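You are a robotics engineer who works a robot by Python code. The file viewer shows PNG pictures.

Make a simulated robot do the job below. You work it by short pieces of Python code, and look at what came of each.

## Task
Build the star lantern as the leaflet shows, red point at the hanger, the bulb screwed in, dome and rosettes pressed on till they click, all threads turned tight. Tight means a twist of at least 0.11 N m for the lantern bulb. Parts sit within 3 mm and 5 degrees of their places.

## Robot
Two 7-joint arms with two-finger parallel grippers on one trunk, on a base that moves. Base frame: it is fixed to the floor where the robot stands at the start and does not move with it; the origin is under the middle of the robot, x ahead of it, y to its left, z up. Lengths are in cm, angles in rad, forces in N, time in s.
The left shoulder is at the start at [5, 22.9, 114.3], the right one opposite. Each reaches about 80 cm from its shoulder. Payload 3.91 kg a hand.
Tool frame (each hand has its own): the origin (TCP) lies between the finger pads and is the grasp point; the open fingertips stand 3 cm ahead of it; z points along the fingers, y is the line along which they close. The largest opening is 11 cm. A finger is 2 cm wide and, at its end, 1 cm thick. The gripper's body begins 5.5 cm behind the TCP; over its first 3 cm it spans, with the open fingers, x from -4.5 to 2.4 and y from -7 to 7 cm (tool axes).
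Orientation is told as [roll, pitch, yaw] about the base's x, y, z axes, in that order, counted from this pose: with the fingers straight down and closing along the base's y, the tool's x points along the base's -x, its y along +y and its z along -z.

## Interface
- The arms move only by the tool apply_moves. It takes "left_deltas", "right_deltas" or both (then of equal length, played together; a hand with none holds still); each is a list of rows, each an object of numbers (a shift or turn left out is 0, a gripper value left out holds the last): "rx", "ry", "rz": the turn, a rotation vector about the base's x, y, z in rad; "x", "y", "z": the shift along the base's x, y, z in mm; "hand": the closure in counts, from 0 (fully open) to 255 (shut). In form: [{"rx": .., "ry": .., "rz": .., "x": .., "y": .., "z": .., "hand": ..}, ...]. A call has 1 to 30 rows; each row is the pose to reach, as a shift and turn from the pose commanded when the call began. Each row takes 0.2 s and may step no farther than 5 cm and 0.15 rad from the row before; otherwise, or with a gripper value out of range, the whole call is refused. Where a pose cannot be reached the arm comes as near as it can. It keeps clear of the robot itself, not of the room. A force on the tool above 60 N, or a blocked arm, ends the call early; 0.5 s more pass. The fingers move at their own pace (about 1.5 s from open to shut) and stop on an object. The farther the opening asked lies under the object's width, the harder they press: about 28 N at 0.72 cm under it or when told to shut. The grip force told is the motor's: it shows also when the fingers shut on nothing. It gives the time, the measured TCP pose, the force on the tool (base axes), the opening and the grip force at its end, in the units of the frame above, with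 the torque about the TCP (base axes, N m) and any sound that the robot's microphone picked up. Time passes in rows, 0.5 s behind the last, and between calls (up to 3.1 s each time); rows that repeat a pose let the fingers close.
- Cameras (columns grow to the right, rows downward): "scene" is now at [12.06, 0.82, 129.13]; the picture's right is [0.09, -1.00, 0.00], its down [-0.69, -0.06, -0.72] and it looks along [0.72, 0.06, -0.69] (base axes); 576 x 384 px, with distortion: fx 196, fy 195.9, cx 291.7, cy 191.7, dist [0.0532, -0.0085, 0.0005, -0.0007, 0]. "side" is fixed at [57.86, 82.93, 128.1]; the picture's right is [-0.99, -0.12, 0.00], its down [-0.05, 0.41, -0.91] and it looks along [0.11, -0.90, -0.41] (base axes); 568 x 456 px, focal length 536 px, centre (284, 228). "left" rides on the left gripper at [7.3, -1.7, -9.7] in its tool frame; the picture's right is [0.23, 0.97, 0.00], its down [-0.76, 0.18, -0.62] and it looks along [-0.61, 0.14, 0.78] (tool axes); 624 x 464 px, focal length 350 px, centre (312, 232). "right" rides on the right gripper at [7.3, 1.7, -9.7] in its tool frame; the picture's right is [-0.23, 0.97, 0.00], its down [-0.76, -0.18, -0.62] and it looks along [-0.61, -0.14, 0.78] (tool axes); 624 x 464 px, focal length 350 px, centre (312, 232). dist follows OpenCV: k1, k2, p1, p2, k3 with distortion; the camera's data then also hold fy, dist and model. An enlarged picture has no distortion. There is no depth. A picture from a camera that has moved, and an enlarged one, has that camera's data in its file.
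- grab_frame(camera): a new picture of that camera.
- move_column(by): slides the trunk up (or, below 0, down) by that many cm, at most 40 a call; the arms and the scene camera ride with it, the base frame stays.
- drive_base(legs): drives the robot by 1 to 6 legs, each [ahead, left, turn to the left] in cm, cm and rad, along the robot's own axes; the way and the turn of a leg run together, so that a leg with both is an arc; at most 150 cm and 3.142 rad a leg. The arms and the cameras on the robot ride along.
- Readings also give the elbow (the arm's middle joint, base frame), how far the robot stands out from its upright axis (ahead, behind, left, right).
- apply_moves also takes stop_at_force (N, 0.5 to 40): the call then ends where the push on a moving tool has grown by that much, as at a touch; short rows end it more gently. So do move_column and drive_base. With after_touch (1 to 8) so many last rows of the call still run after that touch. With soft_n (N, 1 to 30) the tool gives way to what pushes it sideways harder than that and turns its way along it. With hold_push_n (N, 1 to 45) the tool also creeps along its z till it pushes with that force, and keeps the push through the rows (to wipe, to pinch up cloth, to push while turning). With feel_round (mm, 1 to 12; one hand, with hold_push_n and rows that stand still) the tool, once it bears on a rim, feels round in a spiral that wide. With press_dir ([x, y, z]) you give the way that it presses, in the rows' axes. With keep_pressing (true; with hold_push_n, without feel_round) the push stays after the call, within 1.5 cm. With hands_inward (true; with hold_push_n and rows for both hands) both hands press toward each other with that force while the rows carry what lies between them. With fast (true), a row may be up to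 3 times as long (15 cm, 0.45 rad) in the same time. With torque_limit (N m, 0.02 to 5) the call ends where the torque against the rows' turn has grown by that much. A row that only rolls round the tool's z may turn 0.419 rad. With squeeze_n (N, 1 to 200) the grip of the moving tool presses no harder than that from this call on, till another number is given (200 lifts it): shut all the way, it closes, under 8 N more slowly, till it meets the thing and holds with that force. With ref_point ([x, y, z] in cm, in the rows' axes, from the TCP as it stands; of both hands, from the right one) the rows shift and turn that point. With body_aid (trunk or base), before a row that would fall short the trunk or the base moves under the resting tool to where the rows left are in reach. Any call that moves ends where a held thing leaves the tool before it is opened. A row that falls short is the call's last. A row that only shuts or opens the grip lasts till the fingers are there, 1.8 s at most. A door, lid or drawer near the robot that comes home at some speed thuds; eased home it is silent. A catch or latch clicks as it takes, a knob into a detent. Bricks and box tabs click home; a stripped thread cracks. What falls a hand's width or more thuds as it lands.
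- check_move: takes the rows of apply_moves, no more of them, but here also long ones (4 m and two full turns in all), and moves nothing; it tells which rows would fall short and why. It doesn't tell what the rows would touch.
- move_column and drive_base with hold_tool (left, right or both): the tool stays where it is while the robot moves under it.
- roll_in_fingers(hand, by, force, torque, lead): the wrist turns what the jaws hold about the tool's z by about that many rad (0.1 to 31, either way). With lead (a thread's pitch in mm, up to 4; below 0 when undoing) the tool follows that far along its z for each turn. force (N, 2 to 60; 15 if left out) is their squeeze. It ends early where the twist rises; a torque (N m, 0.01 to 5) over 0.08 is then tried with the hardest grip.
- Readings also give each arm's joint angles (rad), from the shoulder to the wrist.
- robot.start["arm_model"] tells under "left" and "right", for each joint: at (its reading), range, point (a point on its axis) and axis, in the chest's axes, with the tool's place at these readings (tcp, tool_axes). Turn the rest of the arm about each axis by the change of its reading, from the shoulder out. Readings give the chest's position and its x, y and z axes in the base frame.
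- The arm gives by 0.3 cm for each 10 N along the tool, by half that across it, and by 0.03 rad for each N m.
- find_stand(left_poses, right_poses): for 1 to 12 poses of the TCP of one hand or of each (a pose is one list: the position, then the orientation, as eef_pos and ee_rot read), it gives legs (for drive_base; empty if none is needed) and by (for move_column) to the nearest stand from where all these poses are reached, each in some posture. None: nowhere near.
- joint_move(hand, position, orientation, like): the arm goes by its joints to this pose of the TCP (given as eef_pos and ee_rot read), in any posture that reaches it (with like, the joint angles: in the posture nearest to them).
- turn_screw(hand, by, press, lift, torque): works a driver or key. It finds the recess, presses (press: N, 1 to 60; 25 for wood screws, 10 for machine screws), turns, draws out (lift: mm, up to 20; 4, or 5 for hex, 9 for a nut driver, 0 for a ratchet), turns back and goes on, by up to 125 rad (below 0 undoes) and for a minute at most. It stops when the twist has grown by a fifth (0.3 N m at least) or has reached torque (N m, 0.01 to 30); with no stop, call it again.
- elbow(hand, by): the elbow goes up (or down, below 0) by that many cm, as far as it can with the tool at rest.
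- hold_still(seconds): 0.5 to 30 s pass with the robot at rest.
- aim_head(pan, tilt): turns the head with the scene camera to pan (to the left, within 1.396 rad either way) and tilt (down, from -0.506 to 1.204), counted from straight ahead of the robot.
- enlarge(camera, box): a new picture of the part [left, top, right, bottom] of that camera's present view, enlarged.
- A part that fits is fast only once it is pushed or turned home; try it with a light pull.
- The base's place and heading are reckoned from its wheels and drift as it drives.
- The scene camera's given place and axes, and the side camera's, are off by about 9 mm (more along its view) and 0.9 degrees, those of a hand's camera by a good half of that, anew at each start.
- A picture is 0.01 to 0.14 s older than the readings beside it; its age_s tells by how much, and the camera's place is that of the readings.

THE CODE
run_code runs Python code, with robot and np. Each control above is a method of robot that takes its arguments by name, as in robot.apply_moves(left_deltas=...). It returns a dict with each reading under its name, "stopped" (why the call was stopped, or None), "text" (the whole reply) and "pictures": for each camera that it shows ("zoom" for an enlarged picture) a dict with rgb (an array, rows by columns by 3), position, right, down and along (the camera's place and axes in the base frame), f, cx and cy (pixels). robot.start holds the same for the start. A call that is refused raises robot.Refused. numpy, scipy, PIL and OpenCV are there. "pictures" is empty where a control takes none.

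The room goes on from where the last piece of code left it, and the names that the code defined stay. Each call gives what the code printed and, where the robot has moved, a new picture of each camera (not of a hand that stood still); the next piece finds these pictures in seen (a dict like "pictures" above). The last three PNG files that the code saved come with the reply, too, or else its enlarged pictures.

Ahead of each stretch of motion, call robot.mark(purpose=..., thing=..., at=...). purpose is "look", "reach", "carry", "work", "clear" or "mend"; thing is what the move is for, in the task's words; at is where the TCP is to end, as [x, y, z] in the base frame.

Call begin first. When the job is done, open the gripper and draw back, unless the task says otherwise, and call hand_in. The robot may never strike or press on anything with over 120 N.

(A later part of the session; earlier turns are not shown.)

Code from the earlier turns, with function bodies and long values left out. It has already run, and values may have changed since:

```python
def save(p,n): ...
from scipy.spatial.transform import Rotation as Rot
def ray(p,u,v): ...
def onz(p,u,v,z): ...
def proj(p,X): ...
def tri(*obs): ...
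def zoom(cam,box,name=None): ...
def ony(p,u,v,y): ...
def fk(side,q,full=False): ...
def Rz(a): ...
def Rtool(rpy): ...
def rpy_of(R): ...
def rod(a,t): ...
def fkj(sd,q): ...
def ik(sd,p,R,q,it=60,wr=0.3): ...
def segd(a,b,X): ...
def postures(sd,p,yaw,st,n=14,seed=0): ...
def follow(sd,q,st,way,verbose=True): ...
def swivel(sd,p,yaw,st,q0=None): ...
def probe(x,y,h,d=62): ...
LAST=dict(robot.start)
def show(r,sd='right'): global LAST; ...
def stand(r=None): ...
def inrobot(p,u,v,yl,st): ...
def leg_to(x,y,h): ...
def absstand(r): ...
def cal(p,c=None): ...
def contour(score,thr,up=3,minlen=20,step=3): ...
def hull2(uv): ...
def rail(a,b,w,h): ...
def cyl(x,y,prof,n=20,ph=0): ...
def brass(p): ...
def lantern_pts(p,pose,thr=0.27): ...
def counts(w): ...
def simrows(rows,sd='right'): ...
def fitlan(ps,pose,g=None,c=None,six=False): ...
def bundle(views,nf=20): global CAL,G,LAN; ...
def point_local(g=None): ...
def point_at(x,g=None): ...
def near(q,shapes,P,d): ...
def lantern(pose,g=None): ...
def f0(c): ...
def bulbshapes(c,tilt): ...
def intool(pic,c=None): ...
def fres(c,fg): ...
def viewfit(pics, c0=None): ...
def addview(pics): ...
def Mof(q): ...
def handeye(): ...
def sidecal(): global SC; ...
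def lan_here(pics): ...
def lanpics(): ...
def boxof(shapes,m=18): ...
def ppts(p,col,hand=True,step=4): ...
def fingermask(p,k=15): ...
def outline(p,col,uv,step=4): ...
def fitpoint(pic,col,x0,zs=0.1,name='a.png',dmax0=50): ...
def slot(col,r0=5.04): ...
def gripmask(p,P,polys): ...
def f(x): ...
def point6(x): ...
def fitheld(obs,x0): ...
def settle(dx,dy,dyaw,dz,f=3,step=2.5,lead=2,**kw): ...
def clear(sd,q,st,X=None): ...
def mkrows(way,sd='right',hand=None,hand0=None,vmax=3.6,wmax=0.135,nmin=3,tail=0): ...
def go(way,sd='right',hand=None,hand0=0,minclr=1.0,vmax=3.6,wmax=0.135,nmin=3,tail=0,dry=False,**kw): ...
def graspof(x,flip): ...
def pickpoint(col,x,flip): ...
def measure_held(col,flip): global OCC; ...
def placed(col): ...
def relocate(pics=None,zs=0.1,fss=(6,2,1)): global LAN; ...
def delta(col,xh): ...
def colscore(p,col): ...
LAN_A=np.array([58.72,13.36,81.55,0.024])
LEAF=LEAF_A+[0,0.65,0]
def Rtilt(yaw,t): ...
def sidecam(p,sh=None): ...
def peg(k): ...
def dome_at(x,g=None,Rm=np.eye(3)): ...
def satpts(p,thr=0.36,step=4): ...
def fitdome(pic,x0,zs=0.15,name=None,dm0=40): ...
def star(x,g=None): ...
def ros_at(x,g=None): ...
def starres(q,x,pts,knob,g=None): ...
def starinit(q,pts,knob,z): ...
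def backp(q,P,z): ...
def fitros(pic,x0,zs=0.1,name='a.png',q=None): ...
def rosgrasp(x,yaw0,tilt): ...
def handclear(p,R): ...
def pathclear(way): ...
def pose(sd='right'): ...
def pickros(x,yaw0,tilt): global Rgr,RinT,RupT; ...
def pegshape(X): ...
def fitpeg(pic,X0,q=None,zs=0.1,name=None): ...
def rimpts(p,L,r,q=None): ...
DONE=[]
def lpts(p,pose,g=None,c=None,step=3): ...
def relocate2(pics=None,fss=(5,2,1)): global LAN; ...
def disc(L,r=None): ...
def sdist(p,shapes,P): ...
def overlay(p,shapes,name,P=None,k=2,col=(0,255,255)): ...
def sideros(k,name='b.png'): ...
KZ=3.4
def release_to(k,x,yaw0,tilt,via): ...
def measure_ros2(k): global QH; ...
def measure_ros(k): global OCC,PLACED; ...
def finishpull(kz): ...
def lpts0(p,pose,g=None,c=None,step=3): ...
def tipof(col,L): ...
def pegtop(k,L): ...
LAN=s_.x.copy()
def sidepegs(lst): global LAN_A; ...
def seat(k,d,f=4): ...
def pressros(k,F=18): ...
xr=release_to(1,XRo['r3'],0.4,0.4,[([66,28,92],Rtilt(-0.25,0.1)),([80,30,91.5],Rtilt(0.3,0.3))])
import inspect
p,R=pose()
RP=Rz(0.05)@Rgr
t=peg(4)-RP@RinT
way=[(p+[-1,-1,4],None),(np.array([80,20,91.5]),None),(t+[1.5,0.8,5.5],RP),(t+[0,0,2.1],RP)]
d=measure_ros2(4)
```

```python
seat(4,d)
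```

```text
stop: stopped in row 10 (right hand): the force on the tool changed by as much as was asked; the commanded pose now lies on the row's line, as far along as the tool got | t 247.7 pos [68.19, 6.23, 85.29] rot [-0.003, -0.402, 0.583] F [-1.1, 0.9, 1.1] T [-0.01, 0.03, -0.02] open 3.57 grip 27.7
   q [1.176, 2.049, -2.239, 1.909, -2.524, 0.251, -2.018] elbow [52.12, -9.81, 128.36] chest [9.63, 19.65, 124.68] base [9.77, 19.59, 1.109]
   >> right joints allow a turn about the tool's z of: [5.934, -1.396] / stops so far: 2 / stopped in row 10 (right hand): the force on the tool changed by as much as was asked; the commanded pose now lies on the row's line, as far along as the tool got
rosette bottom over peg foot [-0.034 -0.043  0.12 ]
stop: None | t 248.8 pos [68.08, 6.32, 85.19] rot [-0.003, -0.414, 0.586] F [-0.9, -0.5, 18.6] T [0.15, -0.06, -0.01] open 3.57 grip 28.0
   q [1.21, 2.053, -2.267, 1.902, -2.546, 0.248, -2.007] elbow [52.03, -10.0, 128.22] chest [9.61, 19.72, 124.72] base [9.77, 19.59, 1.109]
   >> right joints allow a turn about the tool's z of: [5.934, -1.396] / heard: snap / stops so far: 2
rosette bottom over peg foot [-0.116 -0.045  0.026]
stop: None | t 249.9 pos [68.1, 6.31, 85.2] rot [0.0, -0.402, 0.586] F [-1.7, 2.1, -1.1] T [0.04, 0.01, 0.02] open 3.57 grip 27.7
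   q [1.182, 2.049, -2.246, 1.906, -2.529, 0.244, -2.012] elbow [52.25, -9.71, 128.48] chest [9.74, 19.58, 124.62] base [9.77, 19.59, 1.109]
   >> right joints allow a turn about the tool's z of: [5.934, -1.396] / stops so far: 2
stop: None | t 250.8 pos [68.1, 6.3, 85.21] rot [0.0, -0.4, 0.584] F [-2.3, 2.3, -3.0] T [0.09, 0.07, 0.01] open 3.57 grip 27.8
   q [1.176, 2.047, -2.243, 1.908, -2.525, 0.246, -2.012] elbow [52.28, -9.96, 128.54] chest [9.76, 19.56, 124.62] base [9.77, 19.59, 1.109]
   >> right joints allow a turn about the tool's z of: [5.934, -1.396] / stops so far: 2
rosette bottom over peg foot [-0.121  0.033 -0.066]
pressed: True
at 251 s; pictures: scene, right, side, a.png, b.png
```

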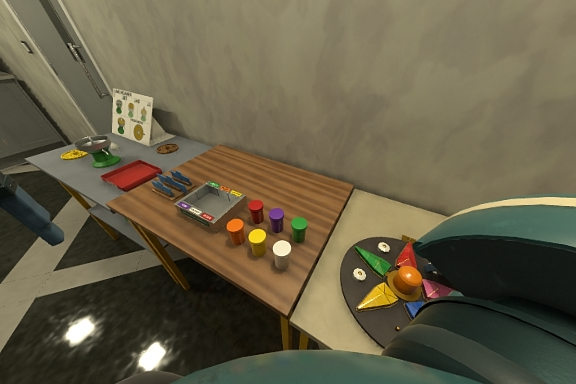

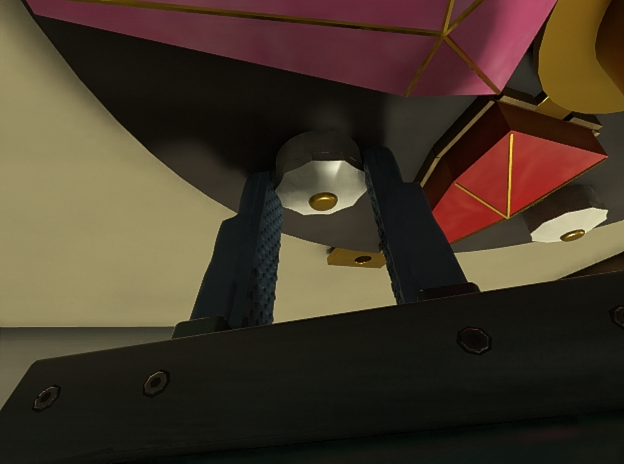

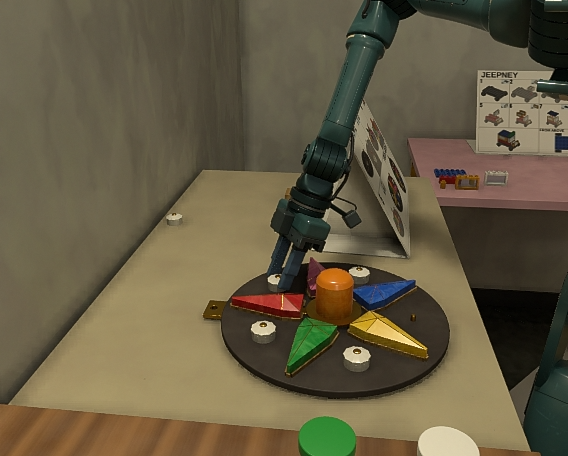

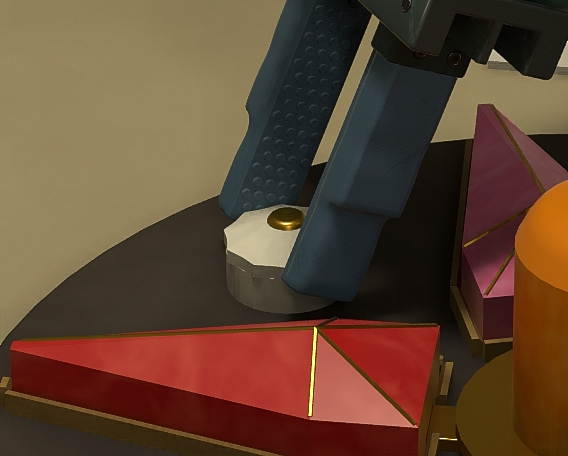

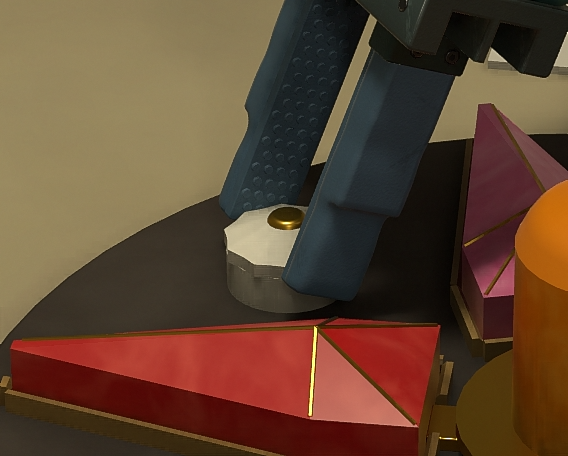

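```python
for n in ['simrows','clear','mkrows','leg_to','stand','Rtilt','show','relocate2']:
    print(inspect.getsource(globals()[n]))
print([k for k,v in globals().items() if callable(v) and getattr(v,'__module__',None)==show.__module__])
print(LEAF.min(0),LEAF.max(0),LEAF.shape)
```

```text
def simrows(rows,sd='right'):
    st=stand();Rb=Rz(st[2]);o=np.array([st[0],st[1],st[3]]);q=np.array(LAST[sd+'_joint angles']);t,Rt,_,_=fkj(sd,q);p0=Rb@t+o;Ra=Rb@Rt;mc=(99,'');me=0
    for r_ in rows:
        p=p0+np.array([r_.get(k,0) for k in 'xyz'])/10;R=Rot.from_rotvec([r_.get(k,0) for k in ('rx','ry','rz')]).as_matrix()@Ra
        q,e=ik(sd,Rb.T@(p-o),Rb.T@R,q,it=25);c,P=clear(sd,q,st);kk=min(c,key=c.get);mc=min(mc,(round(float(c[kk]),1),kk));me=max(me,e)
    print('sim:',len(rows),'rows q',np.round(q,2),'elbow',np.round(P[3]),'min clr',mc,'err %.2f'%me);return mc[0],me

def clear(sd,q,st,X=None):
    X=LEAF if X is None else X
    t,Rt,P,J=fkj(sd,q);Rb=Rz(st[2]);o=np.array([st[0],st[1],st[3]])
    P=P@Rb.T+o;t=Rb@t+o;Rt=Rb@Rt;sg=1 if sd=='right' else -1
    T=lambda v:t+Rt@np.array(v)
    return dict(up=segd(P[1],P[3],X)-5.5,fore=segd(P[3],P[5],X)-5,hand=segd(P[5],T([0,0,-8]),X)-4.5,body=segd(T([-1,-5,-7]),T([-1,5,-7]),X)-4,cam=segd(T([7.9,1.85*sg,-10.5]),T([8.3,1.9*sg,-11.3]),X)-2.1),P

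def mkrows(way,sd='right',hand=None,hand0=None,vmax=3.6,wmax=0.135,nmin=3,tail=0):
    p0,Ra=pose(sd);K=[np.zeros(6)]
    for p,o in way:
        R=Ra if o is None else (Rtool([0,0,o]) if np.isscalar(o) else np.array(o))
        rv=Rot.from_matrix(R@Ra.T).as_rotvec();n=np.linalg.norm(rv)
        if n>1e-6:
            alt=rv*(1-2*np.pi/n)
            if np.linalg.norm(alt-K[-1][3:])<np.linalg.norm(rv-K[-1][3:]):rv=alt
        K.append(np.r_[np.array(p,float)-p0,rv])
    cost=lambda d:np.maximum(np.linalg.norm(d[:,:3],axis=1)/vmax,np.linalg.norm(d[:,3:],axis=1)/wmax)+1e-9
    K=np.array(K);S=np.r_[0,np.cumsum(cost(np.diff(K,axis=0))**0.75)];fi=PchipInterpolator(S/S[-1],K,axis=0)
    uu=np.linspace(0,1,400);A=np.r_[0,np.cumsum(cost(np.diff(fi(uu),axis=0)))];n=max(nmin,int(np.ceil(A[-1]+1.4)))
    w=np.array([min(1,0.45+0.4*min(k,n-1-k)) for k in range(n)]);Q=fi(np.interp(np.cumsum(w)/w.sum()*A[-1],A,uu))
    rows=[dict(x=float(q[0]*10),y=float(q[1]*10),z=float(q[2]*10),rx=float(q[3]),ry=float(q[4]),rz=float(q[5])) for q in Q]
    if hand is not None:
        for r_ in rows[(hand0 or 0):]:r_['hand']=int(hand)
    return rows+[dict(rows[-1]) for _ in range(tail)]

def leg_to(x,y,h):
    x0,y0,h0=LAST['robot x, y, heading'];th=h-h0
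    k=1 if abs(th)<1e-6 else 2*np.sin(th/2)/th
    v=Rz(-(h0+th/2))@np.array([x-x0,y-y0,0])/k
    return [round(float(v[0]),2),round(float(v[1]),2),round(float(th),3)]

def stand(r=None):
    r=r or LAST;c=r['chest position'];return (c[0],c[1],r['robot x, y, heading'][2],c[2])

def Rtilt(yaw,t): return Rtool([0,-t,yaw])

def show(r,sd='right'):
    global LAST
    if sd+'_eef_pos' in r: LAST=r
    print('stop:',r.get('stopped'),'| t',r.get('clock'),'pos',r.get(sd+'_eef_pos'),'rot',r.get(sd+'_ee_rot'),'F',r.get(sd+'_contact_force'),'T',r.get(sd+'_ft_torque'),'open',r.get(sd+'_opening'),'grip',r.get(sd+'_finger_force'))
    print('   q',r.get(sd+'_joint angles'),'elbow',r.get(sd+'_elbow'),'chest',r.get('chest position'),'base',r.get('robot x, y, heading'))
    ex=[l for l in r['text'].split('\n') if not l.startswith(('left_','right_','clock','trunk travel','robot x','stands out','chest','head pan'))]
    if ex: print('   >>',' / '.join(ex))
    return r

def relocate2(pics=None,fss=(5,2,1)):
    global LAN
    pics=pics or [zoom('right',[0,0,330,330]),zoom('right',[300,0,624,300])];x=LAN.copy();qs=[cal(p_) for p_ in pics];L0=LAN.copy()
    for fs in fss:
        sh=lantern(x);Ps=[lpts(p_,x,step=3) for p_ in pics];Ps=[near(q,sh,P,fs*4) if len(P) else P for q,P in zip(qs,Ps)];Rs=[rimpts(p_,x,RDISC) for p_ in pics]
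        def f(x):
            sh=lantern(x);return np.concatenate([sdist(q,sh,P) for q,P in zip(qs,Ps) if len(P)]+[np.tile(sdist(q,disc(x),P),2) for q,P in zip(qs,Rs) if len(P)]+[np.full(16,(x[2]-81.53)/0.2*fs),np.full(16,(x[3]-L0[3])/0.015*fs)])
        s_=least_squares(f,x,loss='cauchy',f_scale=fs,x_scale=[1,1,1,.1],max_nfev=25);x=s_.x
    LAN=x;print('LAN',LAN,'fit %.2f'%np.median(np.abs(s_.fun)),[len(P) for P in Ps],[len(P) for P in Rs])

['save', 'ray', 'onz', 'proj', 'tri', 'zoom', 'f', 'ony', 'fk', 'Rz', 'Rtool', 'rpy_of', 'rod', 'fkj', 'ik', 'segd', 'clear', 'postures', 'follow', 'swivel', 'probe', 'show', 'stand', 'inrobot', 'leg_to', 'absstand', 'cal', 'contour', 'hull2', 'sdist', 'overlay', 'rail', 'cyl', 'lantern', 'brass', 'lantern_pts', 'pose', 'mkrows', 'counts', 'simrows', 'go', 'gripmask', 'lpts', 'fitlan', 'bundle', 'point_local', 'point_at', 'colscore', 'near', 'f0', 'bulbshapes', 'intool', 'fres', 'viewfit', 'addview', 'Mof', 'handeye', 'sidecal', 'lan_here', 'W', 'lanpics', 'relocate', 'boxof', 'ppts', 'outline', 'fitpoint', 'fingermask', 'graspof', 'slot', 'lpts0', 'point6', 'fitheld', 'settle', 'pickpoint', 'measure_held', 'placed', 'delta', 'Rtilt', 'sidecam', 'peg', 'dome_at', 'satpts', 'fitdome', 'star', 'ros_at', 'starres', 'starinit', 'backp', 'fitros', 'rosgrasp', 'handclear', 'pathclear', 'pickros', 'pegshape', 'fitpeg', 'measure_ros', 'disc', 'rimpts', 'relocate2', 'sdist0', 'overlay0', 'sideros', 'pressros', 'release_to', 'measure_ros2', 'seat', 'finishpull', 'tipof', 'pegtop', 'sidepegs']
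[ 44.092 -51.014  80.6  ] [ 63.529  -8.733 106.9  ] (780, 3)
at 251 s; pictures: none, as the robot has not moved
```

```python
def simway(q,st,way,sd='right'):
    Rb=Rz(st[2]);o=np.array([st[0],st[1],st[3]]);t,Rt,_,_=fkj(sd,q);p0=Rb@t+o;Ra=Rb@Rt
    global pose
    keep=pose;pose=lambda sd='right':(p0,Ra)
    try: rows=mkrows(way,sd)
    finally: pose=keep
    mc=(99,'');me=0;hc=99;Q=[]
    for r_ in rows:
        p=p0+np.array([r_[k] for k in 'xyz'])/10;R=Rot.from_rotvec([r_[k] for k in ('rx','ry','rz')]).as_matrix()@Ra
        q,e=ik(sd,Rb.T@(p-o),Rb.T@R,q,it=25);c,P=clear(sd,q,st);kk=min(c,key=c.get);mc=min(mc,(round(float(c[kk]),1),kk));me=max(me,e);Q.append(q.copy())
        h=handclear(p,R);hc=min(hc,h['body'],h['cam'],h['arm'])
    return q,mc,round(float(me),2),round(float(hc),1),len(rows),np.round(P[3]),np.array(Q)
X5=np.array([97.1,-19.7,80.15,-0.023]);q0=np.array(LAST['right_joint angles']);st0=stand();p,R=pose()
print([j['range'] for j in robot.start['arm_model']['right']['joints']] if 'joints' in robot.start['arm_model']['right'] else robot.start['arm_model']['right'])
RES={}
for by in (5,0,-5,-11):
  for tilt in (0.5,0.6):
    g,Rg_,yw=rosgrasp(X5,0,tilt);st=(10.2,by,st0[2],st0[3]);D=np.array([st0[0]-st[0],st0[1]-st[1],0]);pre=g-5*Rg_[:,2]
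    A=simway(q0,st0,[(p+[0,0,4.5],None),(pre+D+[-8,0,2],Rg_),(pre+D,Rg_)])
    cd=min(min(clear('right',A[0],(st0[0]-u*D[0],st0[1]-u*D[1],st0[2],st0[3]))[0].values()) for u in np.linspace(0,1,12))
    C=simway(A[0],st,[(g,Rg_)]);RES[by,tilt]=(C[0],st,g,Rg_)
    print(by,tilt,'A',A[1:5],'drive %.1f'%cd,'C',np.round(C[0],2),C[1:3],C[5])
```

```text
{'at': [1.76034, 0.65153, -1.0821, 2.05705, -1.11893, 2.00992, -1.59418], 'range': [[-1.15192, 2.96706], [-0.40143, 2.56563], [-2.56563, 2.56563], [0.03491, 2.51327], [-2.86234, 2.86234], [-2.00713, 2.00713], [-3.00197, 3.00197]], 'point': [[5.0, -16.46, 0.0], [5.0, -22.9, 0.0], [12.26, -28.54, 1.39], [30.08, -40.29, 5.77], [32.08, -32.03, 10.66], [32.52, -13.59, 19.36], [32.52, -13.58, 13.86]], 'axis': [[0.0, -1.0, 0.0], [0.1885, 0.0, -0.9821], [0.7809, -0.6064, 0.1499], [-0.446, -0.3733, 0.8134], [0.0216, 0.9041, 0.4268], [-0.9997, 0.0241, -0.0003], [0.0004, 0.0018, -1.0]], 'slides': [False, False, False, False, False, False, False], 'tcp': [32.53, -13.55, 0.36], 'tool_axes': [[-1.0, 0.0006, -0.0004], [0.0006, 1.0, 0.0018], [0.0004, 0.0018, -1.0]]}
5 0.5 A ((3.6, 'fore'), 0.42, 3.3, 11) drive 8.5 C [-1.15  1.61 -0.26  0.84 -2.86 -0.26 -0.69] ((7.5, 'fore'), 4.78) [ 61. -13. 123.]
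5 0.6 A ((2.0, 'fore'), 0.01, 3.3, 11) drive 7.5 C [ 0.35  1.27 -1.85  0.31 -2.82 -0.44 -0.63] ((1.2, 'fore'), 0.49) [ 60. -11. 114.]
0 0.5 A ((4.4, 'fore'), 0.0, 3.2, 11) drive 7.9 C [-0.15  1.22 -0.15  0.53 -1.57  0.61 -3.  ] ((0.6, 'fore'), 0.85) [ 59. -18. 113.]
0 0.6 A ((3.9, 'fore'), 0.01, 3.2, 11) drive 7.0 C [-0.15  1.3  -0.54  0.59 -1.21  0.38 -3.  ] ((1.8, 'fore'), 0.01) [ 60. -19. 115.]
-5 0.5 A ((4.4, 'fore'), 0.0, 3.2, 11) drive 8.0 C [ 0.57  1.33 -1.55  0.55 -0.85  0.44 -3.  ] ((4.2, 'fore'), 0.01) [ 62. -19. 117.]
-5 0.6 A ((4.4, 'fore'), 0.0, 3.2, 11) drive 7.0 C [ 0.85  1.37 -2.03  0.71 -0.75  0.21 -2.9 ] ((5.4, 'fore'), 0.01) [ 62. -19. 119.]
-11 0.5 A ((4.4, 'fore'), 0.01, 3.3, 11) drive 7.9 C [ 0.88  1.29 -1.85  0.63 -1.06  0.43 -2.71] ((5.2, 'fore'), 0.01) [ 63. -23. 118.]
-11 0.6 A ((4.4, 'fore'), 0.01, 3.3, 11) drive 7.1 C [ 1.06  1.32 -2.16  0.77 -1.3   0.25 -2.35] ((6.0, 'fore'), 0.01) [ 63. -23. 119.]
at 251 s; pictures: none, as the robot has not moved
```

```python
RinS=np.array([0.7,0,3.6])
for by in (-8,-11):
  for tilt in (0.52,0.6):
    g,Rg_,yw=rosgrasp(X5,0,tilt);st=(10.2,by,st0[2],st0[3]);D=np.array([st0[0]-st[0],st0[1]-st[1],0]);pre=g-5*Rg_[:,2]
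    A=simway(q0,st0,[(p+[0,0,4.5],None),(pre+D+[-8,0,2],Rg_),(pre+D,Rg_)]);C=simway(A[0],st,[(g,Rg_)])
    print('==',by,tilt,np.round(C[0],2),C[1:3],pre+D)
    for yaw in (1.1,1.4,1.7):
        RP=Rtilt(yaw,tilt);t=peg(2)-RP@RinS
        way=[(g+[-2,1,4],None),(np.array([82,0,93]),Rtilt(0.35,tilt)),(np.array([62,11,96]),Rtilt(0.9,tilt)),(t+[2,0.5,7],RP),(t+[0,0,2.1],RP),(t,RP)]
        E=simway(C[0],st,way);print('  nodrive',yaw,np.round(E[0],2),E[1:6])
```

```text
== -8 0.52 [ 0.85  1.33 -1.92  0.64 -0.89  0.37 -2.84] ((5.3, 'fore'), 0.01) [92.988  7.944 87.939]
  nodrive 1.1 [ 0.95  1.08 -1.8   2.22 -2.86  1.13 -1.58] ((1.1, 'fore'), 0.96, 4.8, 22, array([ 62., -14., 115.]))
  nodrive 1.4 [ 0.75  1.19 -1.61  2.21 -2.86  0.9  -1.96] ((0.6, 'fore'), 0.01, 4.7, 22, array([ 62., -18., 115.]))
  nodrive 1.7 [ 1.13  1.22 -1.99  2.16 -2.74  0.62 -2.21] ((1.3, 'fore'), 0.01, 3.6, 24, array([ 63., -17., 119.]))
== -8 0.6 [ 0.98  1.35 -2.12  0.75 -1.06  0.22 -2.59] ((5.8, 'fore'), 0.01) [92.47   7.956 87.667]
  nodrive 1.1 [ 1.    1.09 -1.84  2.23 -2.86  1.11 -1.56] ((1.5, 'fore'), 3.17, 4.5, 22, array([ 63., -14., 115.]))
  nodrive 1.4 [-0.24  0.92 -0.48  2.22 -2.86  0.96 -2.53] ((-1.5, 'up'), 0.01, 4.2, 22, array([ 53., -27., 105.]))
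  nodrive 1.7 [ 0.88  1.27 -1.77  2.16 -2.86  0.57 -2.2 ] ((0.6, 'fore'), 0.01, 3.7, 24, array([ 63., -19., 117.]))
== -11 0.52 [ 0.91  1.3  -1.91  0.66 -1.09  0.39 -2.66] ((5.4, 'fore'), 0.01) [92.988 10.944 87.939]
  nodrive 1.1 [ 1.13  0.98 -1.99  2.16 -2.85  1.1  -1.46] ((1.8, 'fore'), 0.01, 4.8, 22, array([ 62., -13., 116.]))
  nodrive 1.4 [ 1.15  1.07 -1.99  2.15 -2.83  0.86 -1.79] ((1.6, 'fore'), 0.01, 4.7, 22, array([ 63., -15., 117.]))
  nodrive 1.7 [ 1.18  1.13 -1.99  2.1  -2.66  0.63 -2.22] ((1.1, 'fore'), 0.01, 3.6, 24, array([ 63., -17., 118.]))
== -11 0.6 [ 1.06  1.32 -2.16  0.77 -1.3   0.25 -2.35] ((6.0, 'fore'), 0.01) [92.47  10.956 87.667]
  nodrive 1.1 [ 1.3   0.96 -2.16  2.17 -2.86  1.13 -1.37] ((3.3, 'fore'), 3.24, 4.5, 22, array([ 63., -11., 118.]))
  nodrive 1.4 [ 0.11  1.01 -0.84  2.16 -2.86  0.95 -2.31] ((-2.6, 'up'), 0.01, 4.2, 22, array([ 57., -25., 107.]))
  nodrive 1.7 [ 1.17  1.16 -2.04  2.1  -2.86  0.56 -2.07] ((0.7, 'fore'), 0.01, 3.7, 24, array([ 63., -18., 118.]))
at 251 s; pictures: none, as the robot has not moved
```

```python
by=-10;tilt=0.54
g,Rg_,yw=rosgrasp(X5,0,tilt);st=(10.2,by,st0[2],st0[3]);D=np.array([st0[0]-st[0],st0[1]-st[1],0]);pre=g-5*Rg_[:,2]
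A=simway(q0,st0,[(p+[0,0,4.5],None),(pre+D+[-8,0,2],Rg_),(pre+D,Rg_)]);C=simway(A[0],st,[(g,Rg_)]);U=simway(C[0],st,[(g+[-1,0,2.5],None),(g+[-6,0,8],None)])
print(np.round(C[0],2),C[1:3],np.round(U[0],2),U[1:3])
for bx_,by2 in ((10,5),(10,12),(10,19),(2,5),(2,12),(2,19),(-4,12),(-4,19)):
    st2=(bx_,by2,st0[2],st0[3])
    cd=min(min(clear('right',U[0],tuple(np.array(st)*(1-u)+np.array(st2)*u))[0].values()) for u in np.linspace(0,1,12));print('==',bx_,by2,'drive %.1f'%cd)
    for yaw in (0,0.5,1.0,1.4):
        RP=Rtilt(yaw,tilt);t=peg(2)-RP@RinS
        way=[(np.array([64,10,97.5]),Rtilt(yaw*0.6,tilt)),(t+[2,0,8.5],RP),(t+[0,0,2.1],RP),(t,RP)]
        E=simway(U[0],st2,way);print('   ',yaw,np.round(E[0],2),E[1:6])
```

```text
[ 0.93  1.32 -1.97  0.69 -1.07  0.35 -2.65] ((5.6, 'fore'), 0.01) [ 1.36  1.74 -1.99  1.35 -1.95  0.61 -2.05] ((6.7, 'fore'), 0.01)
== 10 5 drive 7.8
    0 [ 0.89  0.97 -1.95  2.34 -2.76  1.76 -0.4 ] ((6.2, 'up'), 1.81, 7.5, 18, array([ 61.,   1., 112.]))
    0.5 [ 1.36  0.8  -2.57  2.41 -2.86  1.54 -0.45] ((6.2, 'fore'), 4.4, 5.4, 18, array([ 62.,   9., 118.]))
    1.0 [ 1.58  1.39 -2.57  2.45 -2.86  0.99 -1.48] ((6.0, 'fore'), 6.85, 4.9, 18, array([ 63.,  -8., 123.]))
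    1.4 [ 1.55  1.74 -2.57  2.39 -2.86  0.56 -2.19] ((5.4, 'fore'), 4.36, 4.6, 17, array([ 58., -18., 123.]))
== 10 12 drive 7.8
    0 [ 1.16  0.94 -2.5   2.45 -2.86  1.68 -0.08] ((6.6, 'up'), 5.67, 7.5, 17, array([ 62.,  11., 116.]))
    0.5 [ 1.27  0.84 -2.57  2.51 -2.86  1.69 -0.42] ((7.5, 'fore'), 7.91, 5.4, 17, array([ 62.,  14., 117.]))
    1.0 [ 1.51  2.19 -2.57  2.49 -2.86  0.6  -2.22] ((7.3, 'fore'), 6.64, 4.9, 17, array([ 48., -21., 124.]))
    1.4 [ 1.43  2.08 -2.57  2.4  -2.86  0.38 -2.5 ] ((7.0, 'fore'), 3.61, 4.6, 17, array([ 51., -19., 125.]))
== 10 19 drive 7.9
    0 [ 1.64  2.57 -2.57  2.51 -2.86  0.98 -1.66] ((9.2, 'body'), 10.68, 7.5, 17, array([ 37., -17., 121.]))
    0.5 [ 1.52  2.57 -2.57  2.51 -2.86  0.68 -2.09] ((9.5, 'body'), 8.25, 5.4, 17, array([ 37., -17., 124.]))
    1.0 [ 1.38  2.57 -2.57  2.47 -2.86  0.36 -2.53] ((9.6, 'fore'), 5.89, 4.9, 16, array([ 37., -17., 128.]))
    1.4 [ 1.32  2.31 -2.57  2.33 -2.56  0.17 -3.  ] ((9.1, 'cam'), 3.04, 4.6, 16, array([ 45., -15., 128.]))
== 2 5 drive 2.9
    0 [ 1.1   1.18 -2.08  2.27 -2.73  1.49 -0.56] ((3.0, 'fore'), 0.0, 7.5, 16, array([ 55.,  -3., 118.]))
    0.5 [ 1.53  1.22 -2.57  2.32 -2.86  1.21 -0.88] ((2.9, 'fore'), 2.82, 5.4, 16, array([ 56.,  -3., 122.]))
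    1.0 [ 1.64  1.72 -2.57  2.3  -2.86  0.71 -1.82] ((2.9, 'fore'), 3.48, 4.9, 16, array([ 51., -17., 123.]))
    1.4 [ 1.58  1.75 -2.57  2.21 -2.86  0.41 -2.21] ((2.9, 'fore'), 0.75, 4.6, 16, array([ 50., -18., 123.]))
== 2 12 drive 4.2
    0 [ 1.39  1.26 -2.57  2.36 -2.86  1.41 -0.41] ((5.8, 'fore'), 1.4, 7.5, 15, array([ 55.,   2., 121.]))
    0.5 [ 1.62  1.84 -2.57  2.39 -2.86  0.98 -1.46] ((5.7, 'fore'), 5.36, 5.4, 15, array([ 48., -14., 123.]))
    1.0 [ 1.59  2.11 -2.57  2.32 -2.86  0.54 -2.17] ((5.6, 'fore'), 2.72, 4.9, 15, array([ 42., -19., 123.]))
    1.4 [ 1.51  2.02 -2.57  2.21 -2.78  0.28 -2.53] ((5.6, 'fore'), 0.01, 4.6, 15, array([ 45., -18., 124.]))
== 2 19 drive 5.1
    0 [ 1.39  1.5  -2.57  2.39 -2.86  1.35 -0.6 ] ((10.3, 'body'), 4.53, 7.5, 14, array([ 54.,   2., 122.]))
    0.5 [ 1.68  2.57 -2.57  2.4  -2.86  0.72 -2.14] ((9.9, 'body'), 3.99, 5.4, 14, array([ 30., -17., 120.]))
    1.0 [ 1.69  2.57 -2.57  2.26 -2.44  0.46 -2.97] ((9.8, 'fore'), 1.12, 4.9, 14, array([ 30., -17., 120.]))
    1.4 [ 1.35  2.17 -2.51  2.15 -2.43  0.07 -3.  ] ((9.3, 'cam'), 0.89, 4.6, 15, array([ 41., -13., 127.]))
== -4 12 drive 1.9
    0 [ 1.48  1.48 -2.54  2.26 -2.86  1.23 -0.67] ((5.8, 'fore'), 0.11, 7.5, 14, array([ 48.,  -4., 123.]))
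    0.5 [ 1.67  1.91 -2.57  2.26 -2.86  0.85 -1.56] ((5.7, 'fore'), 2.84, 5.4, 13, array([ 41., -15., 122.]))
    1.0 [ 1.63  2.03 -2.57  2.17 -2.86  0.45 -2.12] ((5.5, 'fore'), 0.29, 4.9, 14, array([ 39., -18., 122.]))
    1.4 [ 1.32  1.91 -2.33  2.04 -2.35  0.14 -2.83] ((5.3, 'fore'), 1.64, 4.6, 16, array([ 41., -15., 125.]))
== -4 19 drive 3.2
    0 [ 1.58  1.87 -2.57  2.28 -2.86  1.11 -1.03] ((10.4, 'body'), 2.68, 6.9, 13, array([ 42.,  -7., 123.]))
    0.5 [ 1.73  2.38 -2.57  2.25 -2.86  0.69 -2.01] ((9.8, 'body'), 1.52, 5.4, 13, array([ 29., -16., 120.]))
    1.0 [ 1.64  2.33 -2.52  2.12 -2.43  0.34 -2.79] ((10.2, 'body'), 0.01, 4.9, 14, array([ 30., -15., 122.]))
    1.4 [ 1.    1.96 -2.23  1.99 -2.21 -0.12 -3.  ] ((9.2, 'cam'), 3.63, 4.6, 16, array([ 41.,  -8., 129.]))
at 251 s; pictures: none, as the robot has not moved
```

```python
print([l for l in LAST['text'].split('\n') if l.startswith(('trunk','stands'))])
U=simway(C[0],st,[(g+[-0.7,0,2.5],None),(g+[-4,0,13],None)]);print(np.round(U[0],2),U[1:3],U[5])
for bx_,by2,h2 in ((-4,8,1.109),(-8,10,1.109),(-10,15,1.109),(-14,15,1.109),(0,-2,1.5),(-5,0,1.5),(-8,0,1.6),(2,-8,1.7),(10.2,-10,1.7),(6,-14,1.7)):
    st2=(bx_,by2,h2,st0[3])
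    cd=min(min(clear('right',U[0],tuple(np.array(st)*(1-u)+np.array(st2)*u))[0].values()) for u in np.linspace(0,1,16));h_=Rz(h2)@fkj('right',U[0])[0]+[bx_,by2,st0[3]];print('==',bx_,by2,h2,'drive %.1f'%cd,np.round(h_))
    for yaw in ((0,0.3,0.7) if h2<1.2 else (0.5,0.9,1.3)):
        RP=Rtilt(yaw,tilt);t=peg(2)-RP@RinS
        way=[(t+[4,0,9.5],RP),(t+[0,0,2.1],RP),(t,RP)]
        E=simway(U[0],st2,way);print('   ',yaw,np.round(E[0],2),E[1:6])
```

```text
['trunk travel left (down, up): [-46.7, 3.6]', 'stands out: [47.8, 29.5, 49.6, 63.0]']
[ 1.42  1.78 -1.87  1.32 -1.88  0.76 -2.24] ((6.7, 'fore'), 0.01) [ 58. -34. 125.]
== -4 8 1.109 drive 4.9 [78. -2. 97.]
    0 [ 1.18  1.39 -2.14  2.21 -2.77  1.29 -0.71] ((5.3, 'fore'), 0.0, 7.5, 14, array([ 49.,  -6., 121.]))
    0.3 [ 0.91  1.5  -1.86  2.23 -2.86  1.12 -1.03] ((5.2, 'fore'), 1.36, 6.2, 14, array([ 48.,  -9., 122.]))
    0.7 [ 1.67  1.78 -2.57  2.22 -2.86  0.77 -1.62] ((5.1, 'fore'), 2.33, 5.2, 14, array([ 44., -16., 122.]))
== -8 10 1.109 drive 4.3 [74.  0. 97.]
    0 [ 1.22  1.5  -2.16  2.14 -2.76  1.15 -0.82] ((6.0, 'body'), 0.0, 7.5, 13, array([ 44.,  -7., 122.]))
    0.3 [ 1.63  1.63 -2.57  2.16 -2.86  0.97 -1.14] ((5.9, 'body'), 0.89, 6.2, 13, array([ 42., -10., 123.]))
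    0.7 [ 1.69  1.87 -2.57  2.12 -2.86  0.65 -1.73] ((6.0, 'body'), 0.8, 5.2, 12, array([ 38., -16., 122.]))
== -10 15 1.109 drive 4.8 [72.  5. 97.]
    0 [ 1.32  1.67 -2.3   2.13 -2.84  1.02 -0.9 ] ((8.5, 'body'), 0.0, 7.5, 12, array([ 40.,  -6., 124.]))
    0.3 [ 1.69  1.92 -2.57  2.13 -2.86  0.84 -1.43] ((8.4, 'body'), 0.8, 6.2, 11, array([ 35., -12., 122.]))
    0.7 [ 1.71  2.08 -2.54  2.06 -2.77  0.53 -2.01] ((8.3, 'body'), 0.0, 5.2, 11, array([ 31., -15., 121.]))
== -14 15 1.109 drive 4.0 [68.  5. 97.]
    0 [ 1.32  1.68 -2.24  2.02 -2.75  0.93 -1.02] ((7.0, 'body'), 0.0, 7.5, 10, array([ 36.,  -6., 124.]))
    0.3 [ 1.48  1.81 -2.39  2.01 -2.85  0.73 -1.32] ((7.0, 'body'), 0.0, 6.2, 10, array([ 33., -10., 124.]))
    0.7 [ 1.67  1.99 -2.48  1.94 -2.63  0.45 -2.07] ((6.9, 'body'), 0.0, 5.2, 11, array([ 29., -14., 122.]))
== 0 -2 1.5 drive 8.5 [79. 20. 97.]
    0.5 [ 1.57  1.8  -2.57  2.32 -2.86  1.12 -1.06] ((12.0, 'fore'), 3.48, 5.4, 13, array([ 53.,  -7., 123.]))
    0.9 [ 1.71  2.32 -2.57  2.3  -2.86  0.74 -1.95] ((11.3, 'fore'), 2.7, 5.2, 13, array([ 45., -20., 120.]))
    1.3 [ 1.89  2.57 -2.57  2.2  -2.46  0.61 -2.91] ((10.2, 'fore'), 0.11, 4.6, 13, array([ 39., -23., 115.]))
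== -5 0 1.5 drive 7.5 [74. 22. 97.]
    0.5 [ 1.98  2.57 -2.57  2.25 -2.86  1.01 -1.94] ((12.5, 'body'), 1.67, 5.4, 12, array([ 34., -20., 113.]))
    0.9 [ 1.8   2.45 -2.57  2.18 -2.8   0.65 -2.17] ((12.5, 'body'), 0.01, 5.2, 12, array([ 37., -20., 118.]))
    1.3 [ 1.63  2.34 -2.49  2.07 -2.38  0.34 -2.77] ((10.8, 'cam'), 0.23, 4.6, 13, array([ 40., -19., 122.]))
== -8 0 1.6 drive 7.5 [69. 30. 97.]
    0.5 [ 1.85  2.57 -2.52  2.16 -2.86  0.87 -1.83] ((13.1, 'body'), 0.04, 5.4, 12, array([ 33., -18., 116.]))
    0.9 [ 1.73  2.57 -2.46  2.08 -2.64  0.53 -2.32] ((12.5, 'body'), 0.0, 5.2, 12, array([ 33., -19., 119.]))
    1.3 [ 1.51  2.38 -2.45  1.96 -2.08  0.18 -3.  ] ((10.8, 'cam'), 1.72, 4.6, 12, array([ 38., -15., 124.]))
== 2 -8 1.7 drive 9.4 [75. 29. 97.]
    0.5 [ 1.52  1.82 -2.57  2.31 -2.86  1.17 -0.88] ((10.1, 'up'), 3.03, 5.4, 13, array([ 55.,  -3., 123.]))
    0.9 [ 1.81  2.57 -2.57  2.31 -2.86  0.83 -2.03] ((11.9, 'fore'), 2.35, 5.2, 13, array([ 45., -22., 117.]))
    1.3 [ 1.76  2.57 -2.57  2.22 -2.68  0.55 -2.53] ((10.0, 'fore'), 0.25, 4.6, 13, array([ 45., -22., 118.]))
== 10.2 -10 1.7 drive 10.4 [83. 27. 97.]
    0.5 [ 1.33  1.25 -2.57  2.39 -2.86  1.46 -0.29] ((10.8, 'fore'), 3.01, 5.4, 15, array([ 60.,  12., 120.]))
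    0.9 [ 1.46  1.45 -2.57  2.41 -2.86  1.28 -0.86] ((5.6, 'up'), 5.76, 5.2, 15, array([ 62.,   7., 122.]))
    1.3 [ 1.62  2.28 -2.57  2.41 -2.86  0.69 -2.05] ((5.6, 'fore'), 4.73, 4.6, 15, array([ 59., -18., 122.]))
== 6 -14 1.7 drive 10.1 [79. 23. 97.]
    0.5 [ 1.3   1.47 -2.4   2.29 -2.86  1.3  -0.56] ((10.6, 'fore'), 0.01, 5.4, 14, array([ 58.,   2., 122.]))
    0.9 [ 1.61  1.78 -2.57  2.31 -2.86  1.03 -1.24] ((7.7, 'fore'), 3.56, 5.2, 14, array([ 59.,  -7., 123.]))
    1.3 [ 1.67  2.13 -2.57  2.28 -2.86  0.67 -1.94] ((6.4, 'fore'), 2.41, 4.6, 14, array([ 57., -18., 121.]))
at 251 s; pictures: none, as the robot has not moved
```

```python
by=-10;tilt=0.54;p,R=pose()
g,Rg_,yw=rosgrasp(X5,0,tilt);D=np.array([st0[0]-10.1,st0[1]-by,0]);pre=g-5.5*Rg_[:,2]
way=[(p+[0,0,4.5],None),(pre+D+[-8,0,2],Rg_),(pre+D,Rg_)];pathclear(way);go(way,dry=True)
DONE.append(4)
robot.mark(purpose='clear',thing='rosette',at=[float(v) for v in p+[0,0,4.5]]);z=min(0,LAST['right_contact_force'][2]/KZ)
show(robot.apply_moves(right_deltas=[dict(z=z),dict(z=z,hand=counts(4.8))]))
robot.mark(purpose='reach',thing='rosette',at=[float(v) for v in g])
r=go(way,hand=counts(6),hand0=3)
q=np.array(LAST['right_joint angles']);s0=stand()
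print([round(float(min(clear('right',q,(s0[0]+u*(10.1-s0[0]),s0[1]+u*(by-s0[1]),s0[2],s0[3]))[0].values())),1) for u in np.linspace(0,1,12)],leg_to(10.1,by,s0[2]))
zoom('side',[215,235,460,400],'b.png');
```

```text
hand to lantern {'body': 2.7, 'cam': 7.0, 'arm': 8.7, 'fing': 1.0}
sim: 11 rows q [ 1.15  1.56 -1.96  1.08 -1.68  0.45 -2.2 ] elbow [ 61.   1. 123.] min clr (4.4, 'fore') err 0.01
stop: None | t 251.6 pos [68.24, 6.29, 85.12] rot [-0.002, -0.4, 0.584] F [-0.2, -0.5, 0.0] T [-0.02, 0.0, 0.03] open 4.78 grip 0.1
   q [1.178, 2.047, -2.246, 1.904, -2.527, 0.244, -2.012] elbow [52.28, -9.96, 128.54] chest [9.75, 19.55, 124.63] base [9.77, 19.59, 1.109]
   >> right joints allow a turn about the tool's z of: [5.934, -1.396] / stops so far: 2
sim: 11 rows q [ 1.15  1.56 -1.97  1.07 -1.68  0.45 -2.2 ] elbow [ 61.   2. 123.] min clr (4.3, 'fore') err 0.01
stop: None | t 254.3 pos [92.87, 10.04, 88.16] rot [-0.001, -0.54, -0.025] F [-0.4, 0.9, -0.3] T [0.0, 0.01, 0.01] open 5.95 grip 0.0
   q [1.138, 1.553, -1.953, 1.068, -1.682, 0.452, -2.196] elbow [60.93, 1.67, 122.96] chest [9.75, 19.55, 124.62] base [9.77, 19.59, 1.109]
   >> right joints allow a turn about the tool's z of: [5.236, -0.698] / stops so far: 2
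   clr {'up': 14.1, 'fore': 13.4, 'hand': 25.2, 'body': 28.7, 'cam': 27.2}
[13.4, 11.6, 10.1, 8.9, 8.0, 7.7, 7.7, 7.8, 7.9, 8.0, 8.1, 8.2] [-26.34, -13.48, 0.0]
at 254 s; pictures: scene, right, side, b.png
```

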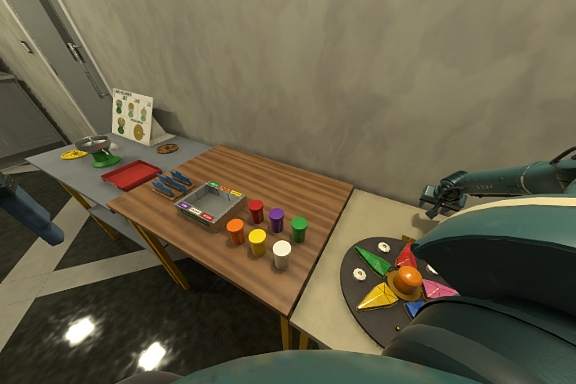

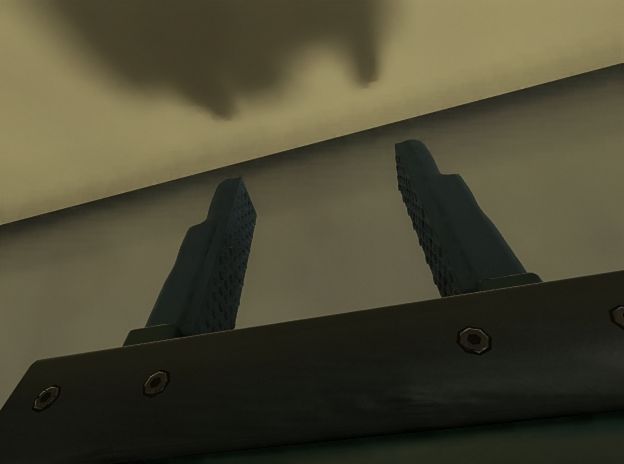

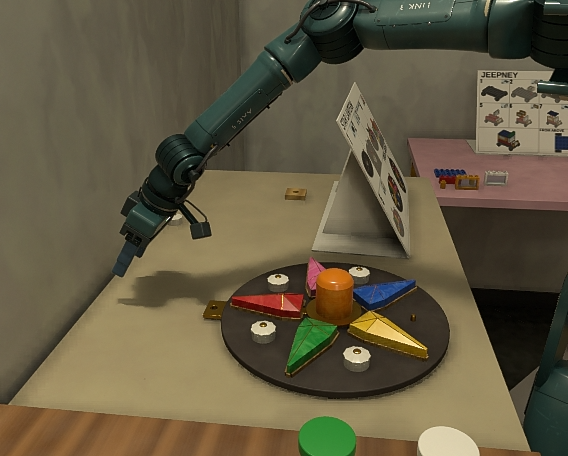

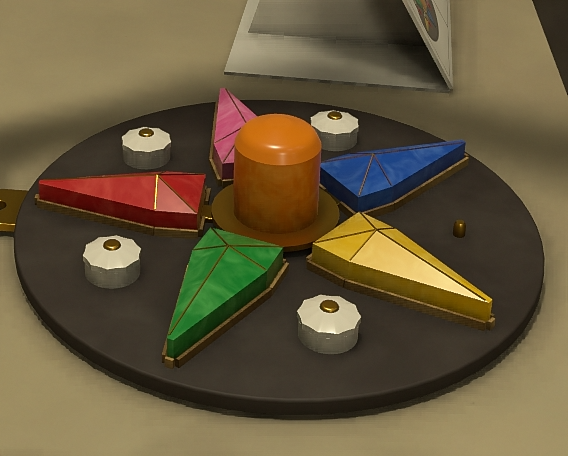

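```python
qq=cal(seen['right']);print('wall',onz(qq,10,222,80.15),onz(qq,615,65,80.15))
r=show(robot.drive_base(legs=[leg_to(10.1,by,s0[2])]))
print({k:round(float(v),1) for k,v in clear('right',np.array(LAST['right_joint angles']),stand())[0].items()})
xr=fitros(zoom('right',boxof(ros_at(X5),45)),X5)
```

```text
wall [ 99.905 -13.367  80.15 ] [98.928 25.289 80.15 ]
stop: None | t 256.6 pos [92.42, -20.16, 88.09] rot [-0.004, -0.542, -0.028] F [0.2, 0.4, 0.0] T [0.01, -0.03, 0.0] open 5.95 grip 0.0
   q [1.138, 1.553, -1.953, 1.068, -1.688, 0.452, -2.192] elbow [61.02, -28.54, 122.96] chest [9.58, -10.4, 124.79] base [9.48, -10.47, 1.102]
   >> stops so far: 2
{'up': 10.9, 'fore': 8.0, 'hand': 18.0, 'body': 25.2, 'cam': 16.9}
rosette [ 96.686 -20.21   80.137  -0.025] fit 0.26 160
at 257 s; pictures: scene, right, left, side, a.png
```

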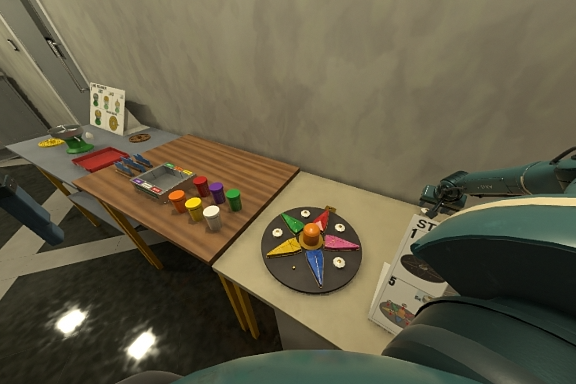

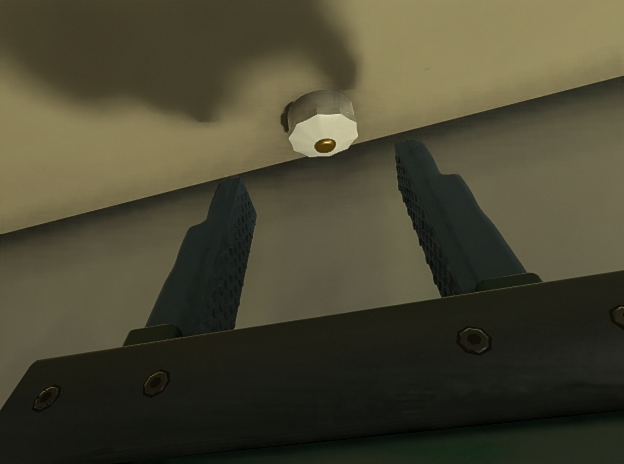

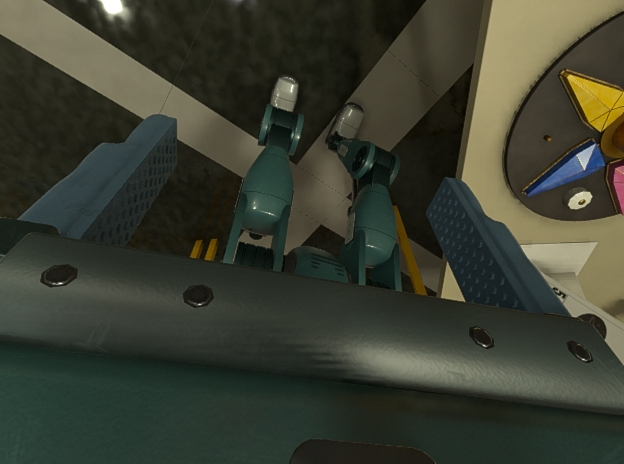

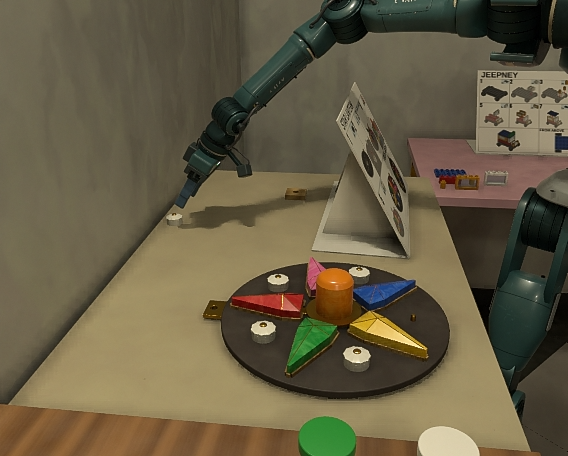

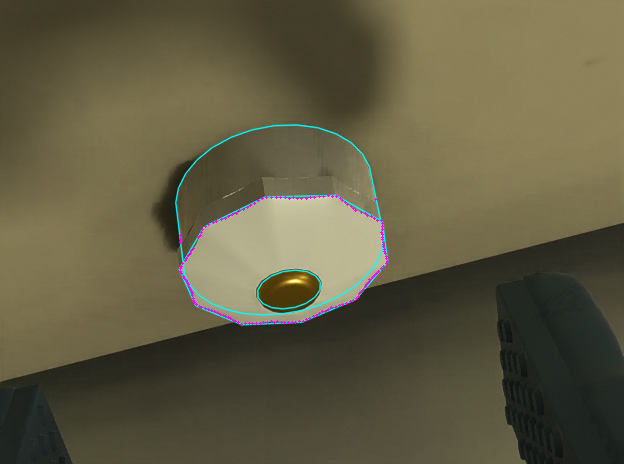

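```python
qq=cal(seen['right']);print('wall',onz(qq,10,232,80.15),onz(qq,615,78,80.15))
pickros(xr,0,0.54)
```

```text
wall [100.791 -45.293  80.15 ] [99.702 -4.557 80.15 ]
sim: 8 rows q [ 0.9   1.31 -1.91  0.66 -1.09  0.37 -2.66] elbow [ 62. -23. 118.] min clr (5.0, 'fore') err 0.01
stop: None | t 259.3 pos [95.45, -19.97, 83.71] rot [-0.002, -0.541, -0.027] F [0.1, 0.1, -0.1] T [-0.02, -0.03, 0.02] open 5.66 grip 0.0
   q [0.885, 1.306, -1.885, 0.66, -1.107, 0.372, -2.651] elbow [61.94, -22.95, 117.75] chest [9.58, -10.41, 124.79] base [9.48, -10.51, 1.102]
   >> right joints allow a turn about the tool's z of: [5.934, -0.349] / stops so far: 2
   clr {'up': 5.9, 'fore': 5.0, 'hand': 21.7, 'body': 27.0, 'cam': 18.8}
rosette [ 96.669 -20.112  80.234  -0.025] fit 0.51 144
rest [ 0.194  0.163 -1.633]
stop: None | t 260.0 pos [95.41, -20.04, 83.53] rot [-0.003, -0.541, -0.027] F [0.3, -0.6, 0.1] T [0.0, 0.01, 0.01] open 3.57 grip 28.1
   q [0.878, 1.302, -1.881, 0.653, -1.1, 0.372, -2.656] elbow [61.44, -22.86, 118.05] chest [9.57, -10.41, 124.79] base [9.48, -10.51, 1.102]
   >> right joints allow a turn about the tool's z of: [5.934, -0.349] / stops so far: 2
rosette [ 96.715 -20.251  80.234  -0.027] fit 0.79 143
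in tool [0.727 0.024 3.6  ]
at 260 s; pictures: scene, right, side, a.png
```

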